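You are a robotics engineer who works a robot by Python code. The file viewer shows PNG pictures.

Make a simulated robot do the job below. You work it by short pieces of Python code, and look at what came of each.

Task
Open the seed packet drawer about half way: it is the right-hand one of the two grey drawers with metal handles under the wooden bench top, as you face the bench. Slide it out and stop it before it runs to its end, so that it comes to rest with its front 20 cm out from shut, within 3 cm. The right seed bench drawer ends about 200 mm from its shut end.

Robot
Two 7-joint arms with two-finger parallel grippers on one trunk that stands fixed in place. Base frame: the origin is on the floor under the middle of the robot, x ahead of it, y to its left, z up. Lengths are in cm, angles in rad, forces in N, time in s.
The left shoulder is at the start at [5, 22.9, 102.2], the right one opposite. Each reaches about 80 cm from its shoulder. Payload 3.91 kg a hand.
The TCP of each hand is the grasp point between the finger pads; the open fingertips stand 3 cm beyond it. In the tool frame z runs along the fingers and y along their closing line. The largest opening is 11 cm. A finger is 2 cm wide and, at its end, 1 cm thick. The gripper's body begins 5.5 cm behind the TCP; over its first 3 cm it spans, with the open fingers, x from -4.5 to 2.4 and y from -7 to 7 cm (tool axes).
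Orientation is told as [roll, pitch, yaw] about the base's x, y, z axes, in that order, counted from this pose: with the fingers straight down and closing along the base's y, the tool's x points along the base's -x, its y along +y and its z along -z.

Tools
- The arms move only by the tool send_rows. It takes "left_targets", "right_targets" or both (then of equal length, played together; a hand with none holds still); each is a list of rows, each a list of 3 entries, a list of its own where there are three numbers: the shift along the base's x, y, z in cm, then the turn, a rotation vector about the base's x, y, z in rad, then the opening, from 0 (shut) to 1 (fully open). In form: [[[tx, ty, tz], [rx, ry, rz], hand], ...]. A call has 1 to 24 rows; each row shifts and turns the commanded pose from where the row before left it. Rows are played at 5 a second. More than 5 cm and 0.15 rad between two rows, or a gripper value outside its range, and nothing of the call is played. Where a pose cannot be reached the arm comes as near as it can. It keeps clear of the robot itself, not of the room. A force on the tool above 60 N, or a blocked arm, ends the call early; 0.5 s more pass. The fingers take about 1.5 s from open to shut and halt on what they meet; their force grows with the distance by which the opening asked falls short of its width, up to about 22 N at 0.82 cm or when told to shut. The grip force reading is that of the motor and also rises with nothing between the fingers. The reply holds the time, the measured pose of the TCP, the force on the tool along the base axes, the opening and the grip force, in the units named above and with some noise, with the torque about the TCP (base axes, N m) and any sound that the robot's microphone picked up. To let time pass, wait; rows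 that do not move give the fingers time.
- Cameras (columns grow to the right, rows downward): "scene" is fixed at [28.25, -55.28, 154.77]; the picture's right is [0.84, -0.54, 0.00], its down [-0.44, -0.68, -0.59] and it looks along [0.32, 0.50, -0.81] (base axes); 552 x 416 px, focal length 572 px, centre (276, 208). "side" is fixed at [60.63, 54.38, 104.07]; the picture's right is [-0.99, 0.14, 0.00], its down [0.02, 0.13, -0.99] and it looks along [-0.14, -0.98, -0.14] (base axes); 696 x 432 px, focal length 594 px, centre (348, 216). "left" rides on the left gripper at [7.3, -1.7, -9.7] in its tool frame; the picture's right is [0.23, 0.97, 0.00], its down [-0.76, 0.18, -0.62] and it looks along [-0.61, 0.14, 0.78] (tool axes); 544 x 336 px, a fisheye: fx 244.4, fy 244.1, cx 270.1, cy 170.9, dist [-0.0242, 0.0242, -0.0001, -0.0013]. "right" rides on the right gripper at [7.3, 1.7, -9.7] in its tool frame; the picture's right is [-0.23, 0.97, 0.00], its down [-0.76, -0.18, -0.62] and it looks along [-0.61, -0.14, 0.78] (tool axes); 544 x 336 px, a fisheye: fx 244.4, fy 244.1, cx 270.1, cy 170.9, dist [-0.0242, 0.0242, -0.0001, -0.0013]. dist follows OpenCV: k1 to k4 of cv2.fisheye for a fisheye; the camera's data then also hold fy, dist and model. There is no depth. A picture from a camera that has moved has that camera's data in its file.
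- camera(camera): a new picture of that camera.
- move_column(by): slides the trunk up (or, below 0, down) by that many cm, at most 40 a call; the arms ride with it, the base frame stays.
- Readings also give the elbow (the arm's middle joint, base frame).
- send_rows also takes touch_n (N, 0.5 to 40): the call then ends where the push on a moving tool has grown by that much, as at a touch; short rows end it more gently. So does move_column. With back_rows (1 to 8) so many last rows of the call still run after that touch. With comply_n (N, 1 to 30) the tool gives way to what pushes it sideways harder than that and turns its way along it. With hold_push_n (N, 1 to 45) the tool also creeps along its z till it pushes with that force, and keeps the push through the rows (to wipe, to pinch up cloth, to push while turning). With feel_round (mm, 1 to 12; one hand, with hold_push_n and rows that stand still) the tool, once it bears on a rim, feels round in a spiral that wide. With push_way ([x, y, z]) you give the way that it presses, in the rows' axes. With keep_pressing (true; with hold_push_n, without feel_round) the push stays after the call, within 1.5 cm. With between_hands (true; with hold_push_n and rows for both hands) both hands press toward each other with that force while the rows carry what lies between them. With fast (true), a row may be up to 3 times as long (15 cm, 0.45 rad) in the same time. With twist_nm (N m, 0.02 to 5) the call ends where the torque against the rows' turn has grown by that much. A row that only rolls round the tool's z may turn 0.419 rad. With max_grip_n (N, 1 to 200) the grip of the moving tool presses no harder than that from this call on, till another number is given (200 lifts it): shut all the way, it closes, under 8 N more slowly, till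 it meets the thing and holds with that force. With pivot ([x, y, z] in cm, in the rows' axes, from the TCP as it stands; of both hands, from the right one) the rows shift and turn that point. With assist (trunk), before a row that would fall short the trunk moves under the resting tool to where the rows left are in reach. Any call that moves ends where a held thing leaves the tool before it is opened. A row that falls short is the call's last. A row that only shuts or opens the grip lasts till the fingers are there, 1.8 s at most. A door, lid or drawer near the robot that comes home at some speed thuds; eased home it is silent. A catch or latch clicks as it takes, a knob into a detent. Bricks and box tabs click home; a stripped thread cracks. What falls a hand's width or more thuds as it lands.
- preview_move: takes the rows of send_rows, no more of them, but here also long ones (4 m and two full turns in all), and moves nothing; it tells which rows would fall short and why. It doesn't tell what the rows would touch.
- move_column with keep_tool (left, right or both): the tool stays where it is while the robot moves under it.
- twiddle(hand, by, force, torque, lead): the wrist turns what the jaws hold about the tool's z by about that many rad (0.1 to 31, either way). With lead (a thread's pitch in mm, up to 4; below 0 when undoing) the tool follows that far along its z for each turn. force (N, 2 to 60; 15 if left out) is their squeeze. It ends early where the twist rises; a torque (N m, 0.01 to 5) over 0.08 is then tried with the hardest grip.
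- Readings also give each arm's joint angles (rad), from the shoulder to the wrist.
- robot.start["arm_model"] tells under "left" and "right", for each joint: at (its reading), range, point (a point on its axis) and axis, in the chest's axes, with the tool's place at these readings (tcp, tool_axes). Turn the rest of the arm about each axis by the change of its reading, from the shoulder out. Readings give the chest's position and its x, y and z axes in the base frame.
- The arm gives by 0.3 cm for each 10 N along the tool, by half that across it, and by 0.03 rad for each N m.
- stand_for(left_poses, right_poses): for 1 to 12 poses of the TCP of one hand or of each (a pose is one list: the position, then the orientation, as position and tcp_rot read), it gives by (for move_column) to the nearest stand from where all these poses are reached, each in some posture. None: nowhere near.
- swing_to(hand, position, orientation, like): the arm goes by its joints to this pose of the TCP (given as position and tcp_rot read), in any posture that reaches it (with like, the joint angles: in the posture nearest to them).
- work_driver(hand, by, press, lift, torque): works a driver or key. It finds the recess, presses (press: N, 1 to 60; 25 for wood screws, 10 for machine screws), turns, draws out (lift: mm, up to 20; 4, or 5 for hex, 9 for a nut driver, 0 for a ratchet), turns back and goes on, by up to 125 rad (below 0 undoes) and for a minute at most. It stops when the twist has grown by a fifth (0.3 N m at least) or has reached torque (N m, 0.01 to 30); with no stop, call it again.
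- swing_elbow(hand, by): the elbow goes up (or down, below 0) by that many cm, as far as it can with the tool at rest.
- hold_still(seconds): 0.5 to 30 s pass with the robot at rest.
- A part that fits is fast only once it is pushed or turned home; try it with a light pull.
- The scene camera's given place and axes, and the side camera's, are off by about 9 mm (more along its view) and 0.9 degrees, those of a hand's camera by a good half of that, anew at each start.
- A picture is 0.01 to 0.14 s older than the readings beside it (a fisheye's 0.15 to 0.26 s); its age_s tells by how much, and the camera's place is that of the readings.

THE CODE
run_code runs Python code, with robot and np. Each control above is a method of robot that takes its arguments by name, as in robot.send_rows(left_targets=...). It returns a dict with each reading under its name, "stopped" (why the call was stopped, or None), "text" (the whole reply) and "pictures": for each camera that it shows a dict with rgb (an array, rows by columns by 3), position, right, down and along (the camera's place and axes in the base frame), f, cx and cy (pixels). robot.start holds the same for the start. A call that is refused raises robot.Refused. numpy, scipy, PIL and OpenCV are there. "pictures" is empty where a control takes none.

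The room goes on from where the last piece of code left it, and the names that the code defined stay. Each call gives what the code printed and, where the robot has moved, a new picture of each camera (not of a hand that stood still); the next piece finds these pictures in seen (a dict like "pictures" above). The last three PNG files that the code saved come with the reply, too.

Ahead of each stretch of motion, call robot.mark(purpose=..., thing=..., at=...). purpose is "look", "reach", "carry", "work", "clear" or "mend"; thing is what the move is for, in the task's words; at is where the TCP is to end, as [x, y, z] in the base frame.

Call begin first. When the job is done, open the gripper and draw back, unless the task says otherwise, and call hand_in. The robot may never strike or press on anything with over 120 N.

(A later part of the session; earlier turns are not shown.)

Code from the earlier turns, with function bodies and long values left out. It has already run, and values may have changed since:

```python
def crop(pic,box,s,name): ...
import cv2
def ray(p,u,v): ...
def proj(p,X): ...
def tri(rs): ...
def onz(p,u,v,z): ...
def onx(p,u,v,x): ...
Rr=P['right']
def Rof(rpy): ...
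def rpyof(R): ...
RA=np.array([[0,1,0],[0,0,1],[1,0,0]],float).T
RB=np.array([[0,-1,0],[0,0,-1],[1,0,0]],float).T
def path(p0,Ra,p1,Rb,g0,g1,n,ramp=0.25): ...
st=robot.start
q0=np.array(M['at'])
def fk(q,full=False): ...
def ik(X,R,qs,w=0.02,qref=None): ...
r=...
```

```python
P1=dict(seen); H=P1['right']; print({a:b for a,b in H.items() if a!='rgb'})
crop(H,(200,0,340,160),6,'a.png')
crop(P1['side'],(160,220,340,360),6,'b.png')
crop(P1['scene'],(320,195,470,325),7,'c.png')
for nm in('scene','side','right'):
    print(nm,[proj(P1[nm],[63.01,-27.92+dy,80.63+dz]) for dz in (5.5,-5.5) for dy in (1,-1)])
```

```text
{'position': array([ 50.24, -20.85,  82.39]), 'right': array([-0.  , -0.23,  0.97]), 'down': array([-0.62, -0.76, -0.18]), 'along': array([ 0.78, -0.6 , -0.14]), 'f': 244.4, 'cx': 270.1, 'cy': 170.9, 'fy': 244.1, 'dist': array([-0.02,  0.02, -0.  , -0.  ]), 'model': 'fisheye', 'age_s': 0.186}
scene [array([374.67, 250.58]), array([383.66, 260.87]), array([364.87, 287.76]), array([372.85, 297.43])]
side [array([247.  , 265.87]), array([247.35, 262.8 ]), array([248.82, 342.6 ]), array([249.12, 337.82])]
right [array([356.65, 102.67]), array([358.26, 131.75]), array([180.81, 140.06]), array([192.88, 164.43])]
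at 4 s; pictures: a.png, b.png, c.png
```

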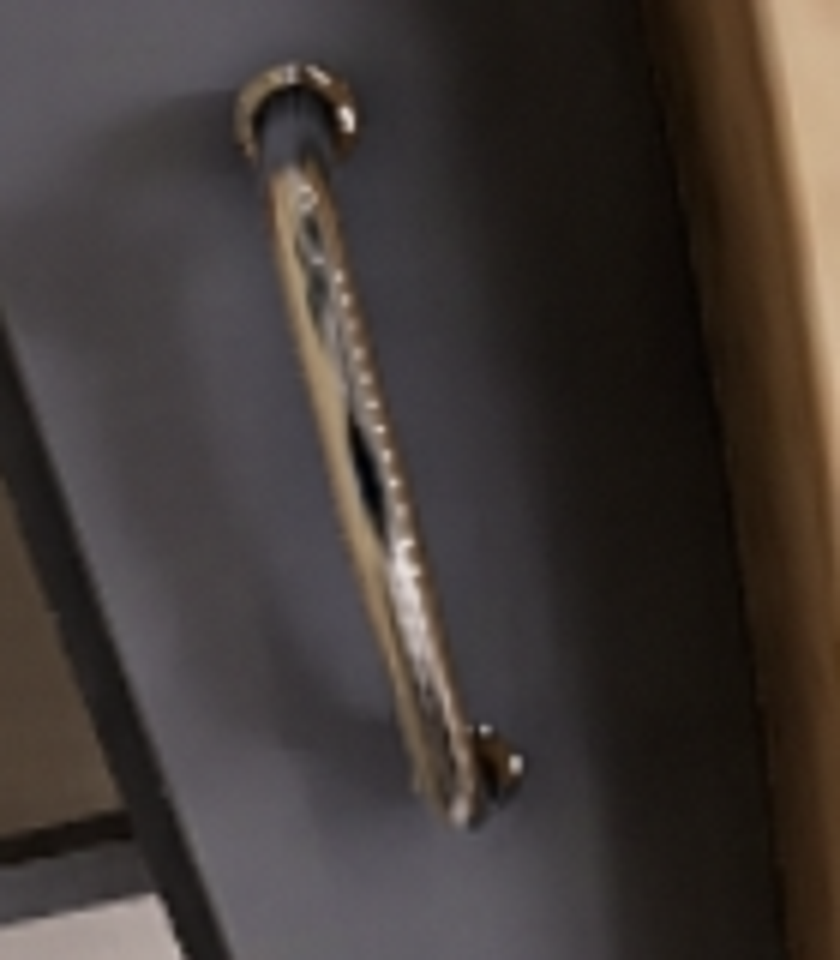

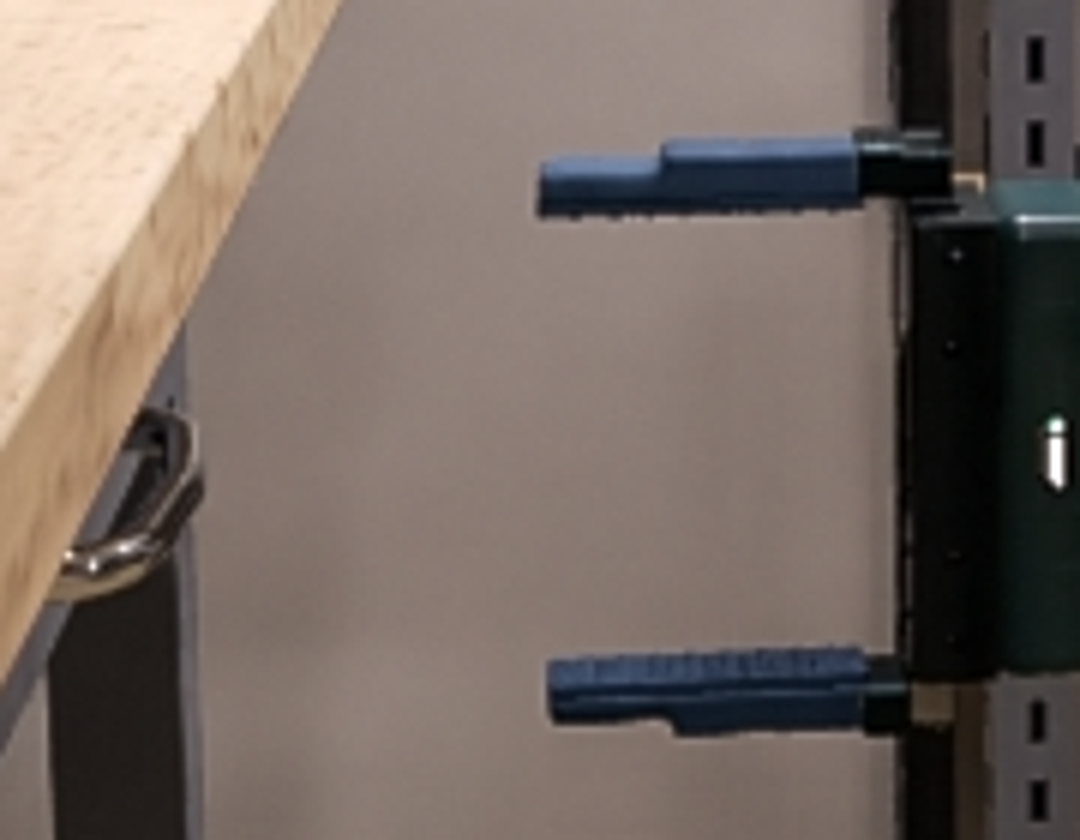

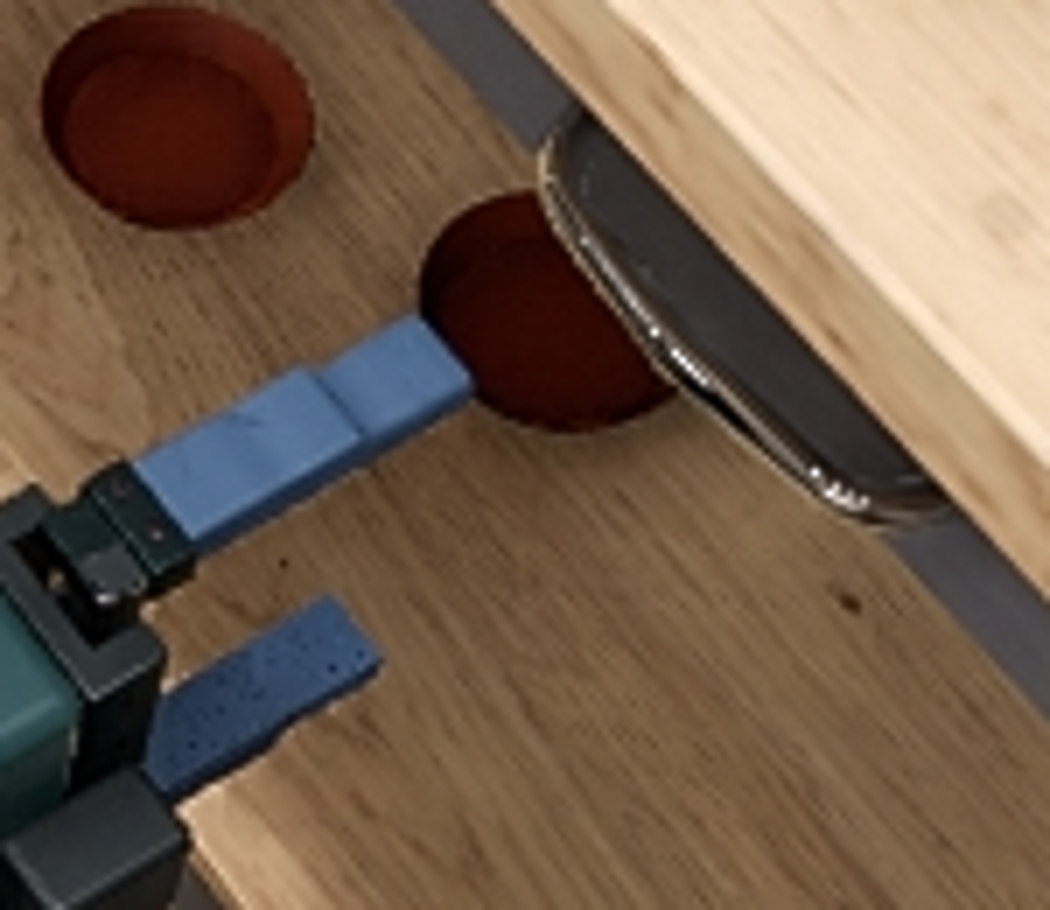

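```python
S=P1['scene'];D=P1['side']
rs=lambda u,v:ray(S,u-3,v+8.8); rd=lambda u,v:ray(D,u-2.6,v+8.7); rh=lambda u,v:ray(H,u-4,v)
def atx(r,x): return r[0]+r[1]*(x-r[0][0])/r[1][0]
def atz(r,z): return r[0]+r[1]*(z-r[0][2])/r[1][2]
print('mid',tri([rs(370+385/8,180+555/8),rd(130+480/8,250+435/8)]))
for x in(74,75,76):
    print(x,atx(rh(200+297/6,120/6),x),atx(rh(200+485/6,765/6),x))
for z in (79,79.5,80,80.5):
    print(z,[atz(rs(370+u/8,180+v/8),z) for u,v in [(260,255),(235,320),(385,555),(560,695),(670,690)]])
    print('   ',[atz(rd(130+u/8,250+v/8),z) for u,v in [(320,530),(430,500),(480,435),(485,335),(420,325)]])
print([atx(rh(200+u/6,v/6),71.2) for u,v in [(340,360),(385,520),(425,680)]])
# drawer front lower edge
for x in (74,74.5,75,75.5,76):
    print(x,atx(rs(320+390/7,195),x),atx(rs(470,195+730/7),x),atx(rh(200,310/6),x),atx(rh(200+230/6,160),x))
```

```text
mid (array([ 71.21, -28.46,  79.18]), [np.float64(0.259684544398089), np.float64(0.2596845443980754)])
74 [ 74.   -21.38  79.97] [ 74.   -33.38  80.21]
75 [ 75.   -21.4   79.87] [ 75.   -33.91  80.12]
76 [ 76.   -21.42  79.77] [ 76.   -34.44  80.03]
79 [array([ 73.55, -21.69,  79.  ]), array([ 72.1 , -22.64,  79.  ]), array([ 71.01, -28.44,  79.  ]), array([ 71.76, -32.57,  79.  ]), array([ 73.58, -33.61,  79.  ])]
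    [array([ 73.55, -24.43,  79.  ]), array([ 71.95, -25.81,  79.  ]), array([ 71.57, -29.49,  79.  ]), array([ 72.26, -36.05,  79.  ]), array([ 73.58, -36.94,  79.  ])]
79.5 [array([ 73.25, -21.91,  79.5 ]), array([ 71.81, -22.86,  79.5 ]), array([ 70.73, -28.61,  79.5 ]), array([ 71.47, -32.72,  79.5 ]), array([ 73.28, -33.76,  79.5 ])]
    [array([ 73.29, -22.85,  79.5 ]), array([ 71.72, -24.21,  79.5 ]), array([ 71.35, -27.82,  79.5 ]), array([ 72.03, -34.24,  79.5 ]), array([ 73.32, -35.12,  79.5 ])]
80 [array([ 72.95, -22.13,  80.  ]), array([ 71.52, -23.07,  80.  ]), array([ 70.44, -28.79,  80.  ]), array([ 71.18, -32.87,  80.  ]), array([ 72.98, -33.9 ,  80.  ])]
    [array([ 73.03, -21.28,  80.  ]), array([ 71.5 , -22.61,  80.  ]), array([ 71.13, -26.15,  80.  ]), array([ 71.79, -32.44,  80.  ]), array([ 73.06, -33.29,  80.  ])]
80.5 [array([ 72.65, -22.35,  80.5 ]), array([ 71.23, -23.29,  80.5 ]), array([ 70.16, -28.97,  80.5 ]), array([ 70.89, -33.02,  80.5 ]), array([ 72.68, -34.04,  80.5 ])]
    [array([ 72.77, -19.71,  80.5 ]), array([ 71.27, -21.01,  80.5 ]), array([ 70.91, -24.47,  80.5 ]), array([ 71.56, -30.64,  80.5 ]), array([ 72.8 , -31.47,  80.5 ])]
[array([ 71.2 , -24.9 ,  79.93]), array([ 71.2 , -27.47,  79.94]), array([ 71.2 , -30.2 ,  79.88])]
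74 [ 74.   -14.94  75.58] [ 74.   -38.13  75.12] [ 74.   -22.98  74.47] [ 74.   -36.49  74.28]
74.5 [ 74.5  -14.5   74.71] [ 74.5  -37.95  74.25] [ 74.5  -23.02  74.31] [ 74.5  -36.82  74.11]
75 [ 75.   -14.06  73.85] [ 75.   -37.76  73.38] [ 75.   -23.07  74.14] [ 75.   -37.15  73.93]
75.5 [ 75.5  -13.62  72.98] [ 75.5  -37.57  72.51] [ 75.5  -23.11  73.97] [ 75.5  -37.48  73.76]
76 [ 76.   -13.17  72.12] [ 76.   -37.39  71.64] [ 76.   -23.16  73.81] [ 76.   -37.81  73.59]
at 4 s; pictures: none, as the robot has not moved
```

```python
p=np.array(r['right_position'])
rows=path(p,RA,[70.6,-27.6,79.8],RA,1,1,10,ramp=0.35)
for row,g in zip(rows,[.85,.7,.56,.45,.38,.35,.33,.31,.3,.3]): row[2]=g
pv=robot.preview_move(right_targets=rows+[[[-20,0,0],[0,0,0],0],[[-8,0,0],[0,0,0],.4]])['text'];print(pv)
if 'every row is in reach' in pv:
    robot.mark(purpose="reach",thing="handle of the seed packet drawer",at=[70.6,-27.6,79.8])
    r=robot.send_rows(right_targets=rows); print(r['text'])
    if r['stopped'] is None and np.linalg.norm(r['right_wrist_force'])<4:
        r=robot.send_rows(right_targets=[[[0,0,0],[0,0,0],0]]); print(r['text'])
```

```text
every row is in reach
clock: 6.2
left_position: [48.08, 2.19, 98.89]
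left_tcp_rot: [-0.002, 0.001, 0.003]
left_wrist_force: [-0.2, -0.6, -0.6]
left_ft_torque: [0.05, 0.02, -0.03]
left_width: 10.99
left_grasp_force: 0.2
left_joint angles: [1.82, 0.23, -1.424, 1.347, -1.374, 1.819, -1.981]
left_elbow: [34.49, 28.17, 109.95]
right_position: [70.44, -27.64, 79.94]
right_tcp_rot: [1.576, 0.002, -1.568]
right_wrist_force: [-0.1, 0.0, -0.1]
right_ft_torque: [-0.01, -0.01, 0.01]
right_width: 3.41
right_grasp_force: 0.0
right_joint angles: [0.705, 0.564, -0.792, 1.244, 2.292, 0.412, 0.136]
right_elbow: [23.37, -38.18, 82.5]
right joints allow a turn about the tool's z of: [4.014, -4.189]
trunk travel left (down, up): [-24.2, 26.1]
chest position: [-0.08, -0.04, 102.18]
chest axes: [[1.0, 0.0, 0.0], [0.0, 1.0, 0.0], [0.0, 0.0, 1.0]]
clock: 6.9
left_position: [48.08, 2.18, 98.89]
left_tcp_rot: [-0.002, 0.001, 0.003]
left_wrist_force: [-0.2, 0.0, -0.4]
left_mean force: [0.0, -0.28, -0.15]
left_ft_torque: [0.05, 0.04, -0.03]
left_width: 10.99
left_grasp_force: 0.1
left_joint angles: [1.82, 0.23, -1.424, 1.347, -1.374, 1.819, -1.981]
left_elbow: [34.49, 28.17, 109.95]
right_position: [70.44, -27.65, 79.92]
right_tcp_rot: [1.576, 0.002, -1.568]
right_wrist_force: [0.0, -0.3, -1.3]
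right_mean force: [0.07, 0.21, 0.21]
right_ft_torque: [0.0, 0.03, -0.01]
right_width: 1.11
right_grasp_force: 21.7
right_joint angles: [0.705, 0.564, -0.792, 1.244, 2.292, 0.412, 0.136]
right_elbow: [23.37, -38.18, 82.5]
right joints allow a turn about the tool's z of: [4.014, -4.189]
trunk travel left (down, up): [-24.2, 26.1]
chest position: [-0.08, -0.04, 102.18]
chest axes: [[1.0, 0.0, -0.0001], [0.0, 1.0, 0.0], [0.0001, 0.0, 1.0]]
at 7 s; pictures: scene, right, side
```

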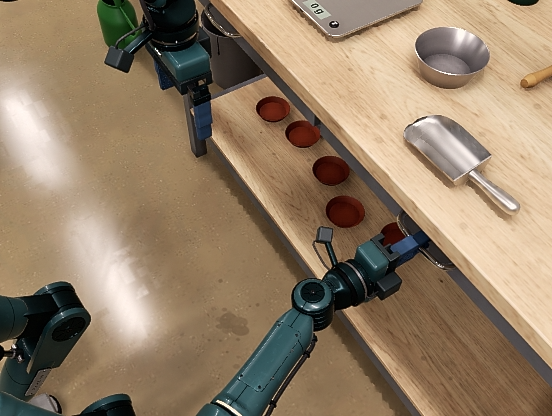

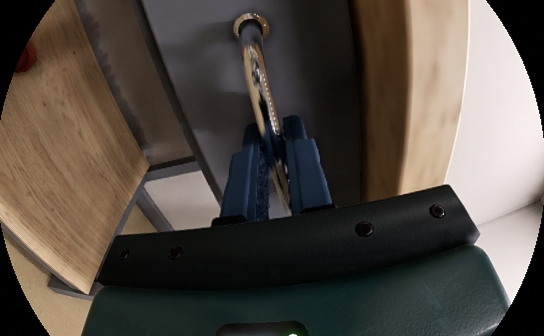

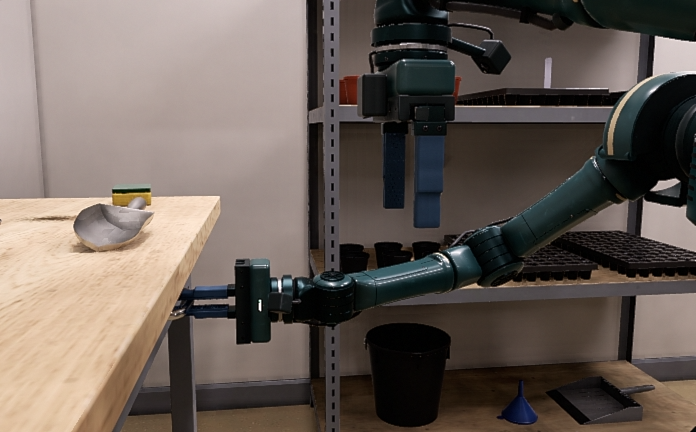

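```python
P2=dict(seen); pg=np.array(r['right_position'])
Hg=robot.camera(camera='right')['pictures']['right']
robot.mark(purpose="work",thing="seed packet drawer",at=(pg+[-20,0,0]).tolist())
rows=path(pg,RA,pg+[-20,0,0],RA,0,0,20,ramp=0.35)
r=robot.send_rows(right_targets=rows); print(r['text'])
```

```text
clock: 11.2
left_position: [48.11, 2.18, 98.87]
left_tcp_rot: [-0.002, 0.001, 0.003]
left_wrist_force: [0.6, 0.1, -0.5]
left_ft_torque: [0.03, 0.01, 0.02]
left_width: 10.99
left_grasp_force: 0.1
left_joint angles: [1.819, 0.23, -1.424, 1.347, -1.375, 1.817, -1.981]
left_elbow: [34.52, 27.96, 110.17]
right_position: [50.61, -27.79, 79.88]
right_tcp_rot: [1.578, 0.002, -1.57]
right_wrist_force: [4.5, -0.8, 1.0]
right_ft_torque: [-0.01, -0.08, -0.04]
right_width: 1.11
right_grasp_force: 22.4
right_joint angles: [0.201, 0.986, -0.75, 2.046, 2.281, 0.813, 0.171]
right_elbow: [9.97, -48.03, 84.79]
right joints allow a turn about the tool's z of: [4.014, -3.491]
trunk travel left (down, up): [-24.2, 26.1]
chest position: [-0.05, -0.05, 102.23]
chest axes: [[1.0, 0.0, -0.0004], [0.0, 1.0, 0.0001], [0.0004, -0.0001, 1.0]]
at 11 s; pictures: scene, right, side
```

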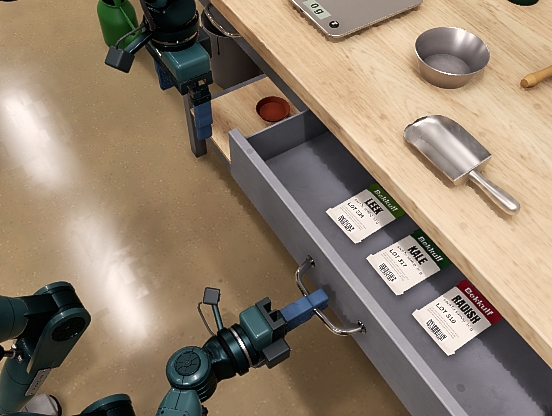

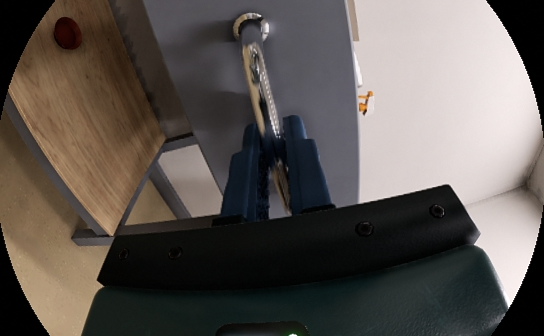

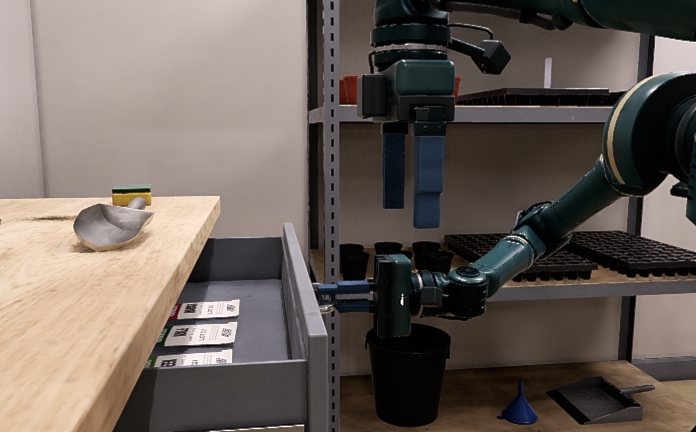

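```python
P3=dict(seen); p=np.array(r['right_position'])
back=path(p,RA,p+[-11,0,0],RA,.3,1,9,ramp=0.35)
for row,g in zip(back,np.minimum(1,np.linspace(.4,1.15,9))): row[2]=float(g)
rows=[[[0,0,0],[0,0,0],.3]]+back
pv=robot.preview_move(right_targets=rows)['text'];print(pv)
if 'every row is in reach' in pv:
    robot.mark(purpose="clear",thing="handle of the seed packet drawer",at=(p+[-11,0,0]).tolist())
    r=robot.send_rows(right_targets=rows); print(r['text'])
```

```text
every row is in reach
clock: 14.5
left_position: [48.08, 2.18, 98.89]
left_tcp_rot: [-0.002, 0.001, 0.003]
left_wrist_force: [0.1, -0.3, -0.2]
left_ft_torque: [-0.01, -0.02, -0.01]
left_width: 10.99
left_grasp_force: 0.1
left_joint angles: [1.819, 0.23, -1.424, 1.347, -1.374, 1.817, -1.981]
left_elbow: [34.52, 27.96, 110.17]
right_position: [39.52, -27.61, 79.93]
right_tcp_rot: [1.574, 0.002, -1.567]
right_wrist_force: [-0.1, -1.0, 0.2]
right_ft_torque: [0.02, 0.01, 0.0]
right_width: 11.02
right_grasp_force: 0.1
right_joint angles: [-0.14, 1.201, -0.74, 2.334, 2.059, 1.045, 0.328]
right_elbow: [4.72, -51.38, 89.69]
right joints allow a turn about the tool's z of: [4.014, -3.316]
trunk travel left (down, up): [-24.3, 26.0]
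chest position: [-0.08, -0.04, 102.23]
chest axes: [[1.0, 0.0, 0.0], [0.0, 1.0, 0.0], [0.0, 0.0, 1.0]]
at 15 s; pictures: scene, right, side
```

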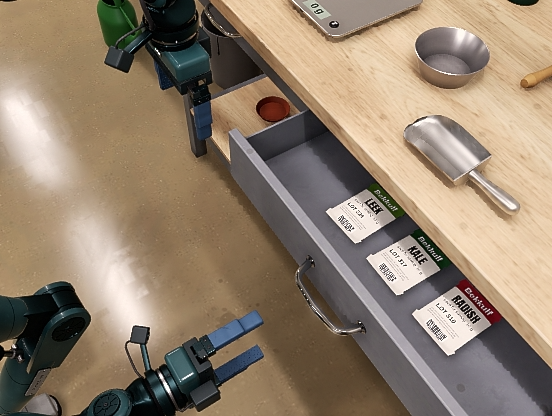

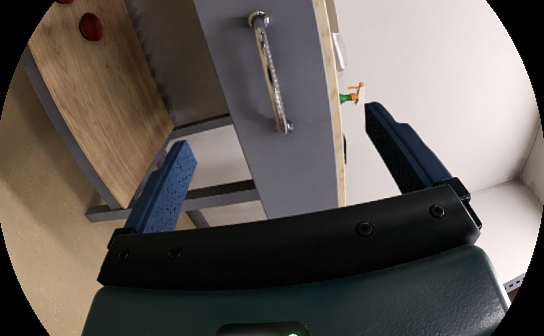

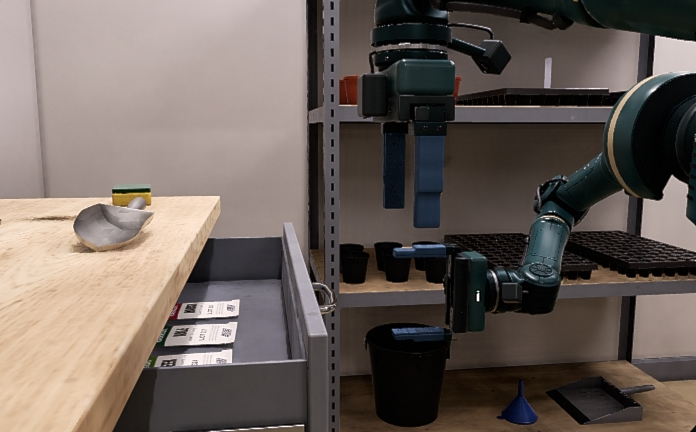

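```python
S4=seen['scene']
print('feet now',atz(rs(310,262),79.9),atz(rs(361,327),79.9))
print('bar now',atz(rs(315,308),79.9),'bar at start',atz(rs(370+385/8,180+555/8),79.9),'left bar',atz(rs(215,24),79.9))
print('lower edges: left drawer',atz(rs(290,102),74.1),'right at start',atz(rs(320+390/7,195),74.1))
a=cv2.cvtColor(P3['scene']['rgb'],cv2.COLOR_RGB2GRAY).astype(np.float32)[115:235,215:300]
b=cv2.cvtColor(S4['rgb'],cv2.COLOR_RGB2GRAY).astype(np.float32)[115:235,215:300]
print('shift since release px',cv2.phaseCorrelate(a,b))
crop(S4,(0,0,552,416),2,'a.png')
```

```text
feet now [ 55.39 -21.66  79.9 ] [ 55.47 -34.06  79.9 ]
bar now [ 51.72 -28.23  79.9 ] bar at start [ 70.5  -28.75  79.9 ] left bar [71.02 36.01 79.9 ]
lower edges: left drawer [74.89 13.24 74.1 ] right at start [ 74.85 -14.18  74.1 ]
shift since release px ((-0.022924351354880912, -0.027056053328962548), 0.9880296940273708)
at 15 s; pictures: a.png
```

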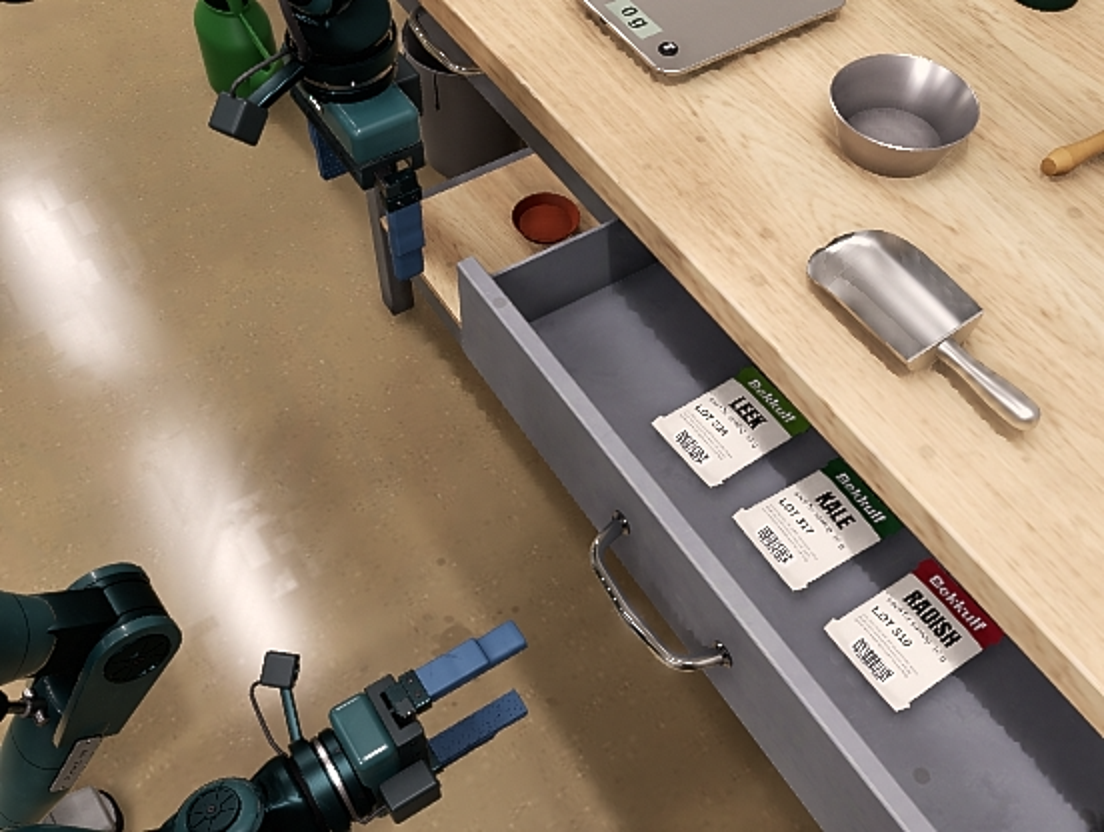

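Request:
hand_in()

```text
Handed in.
```

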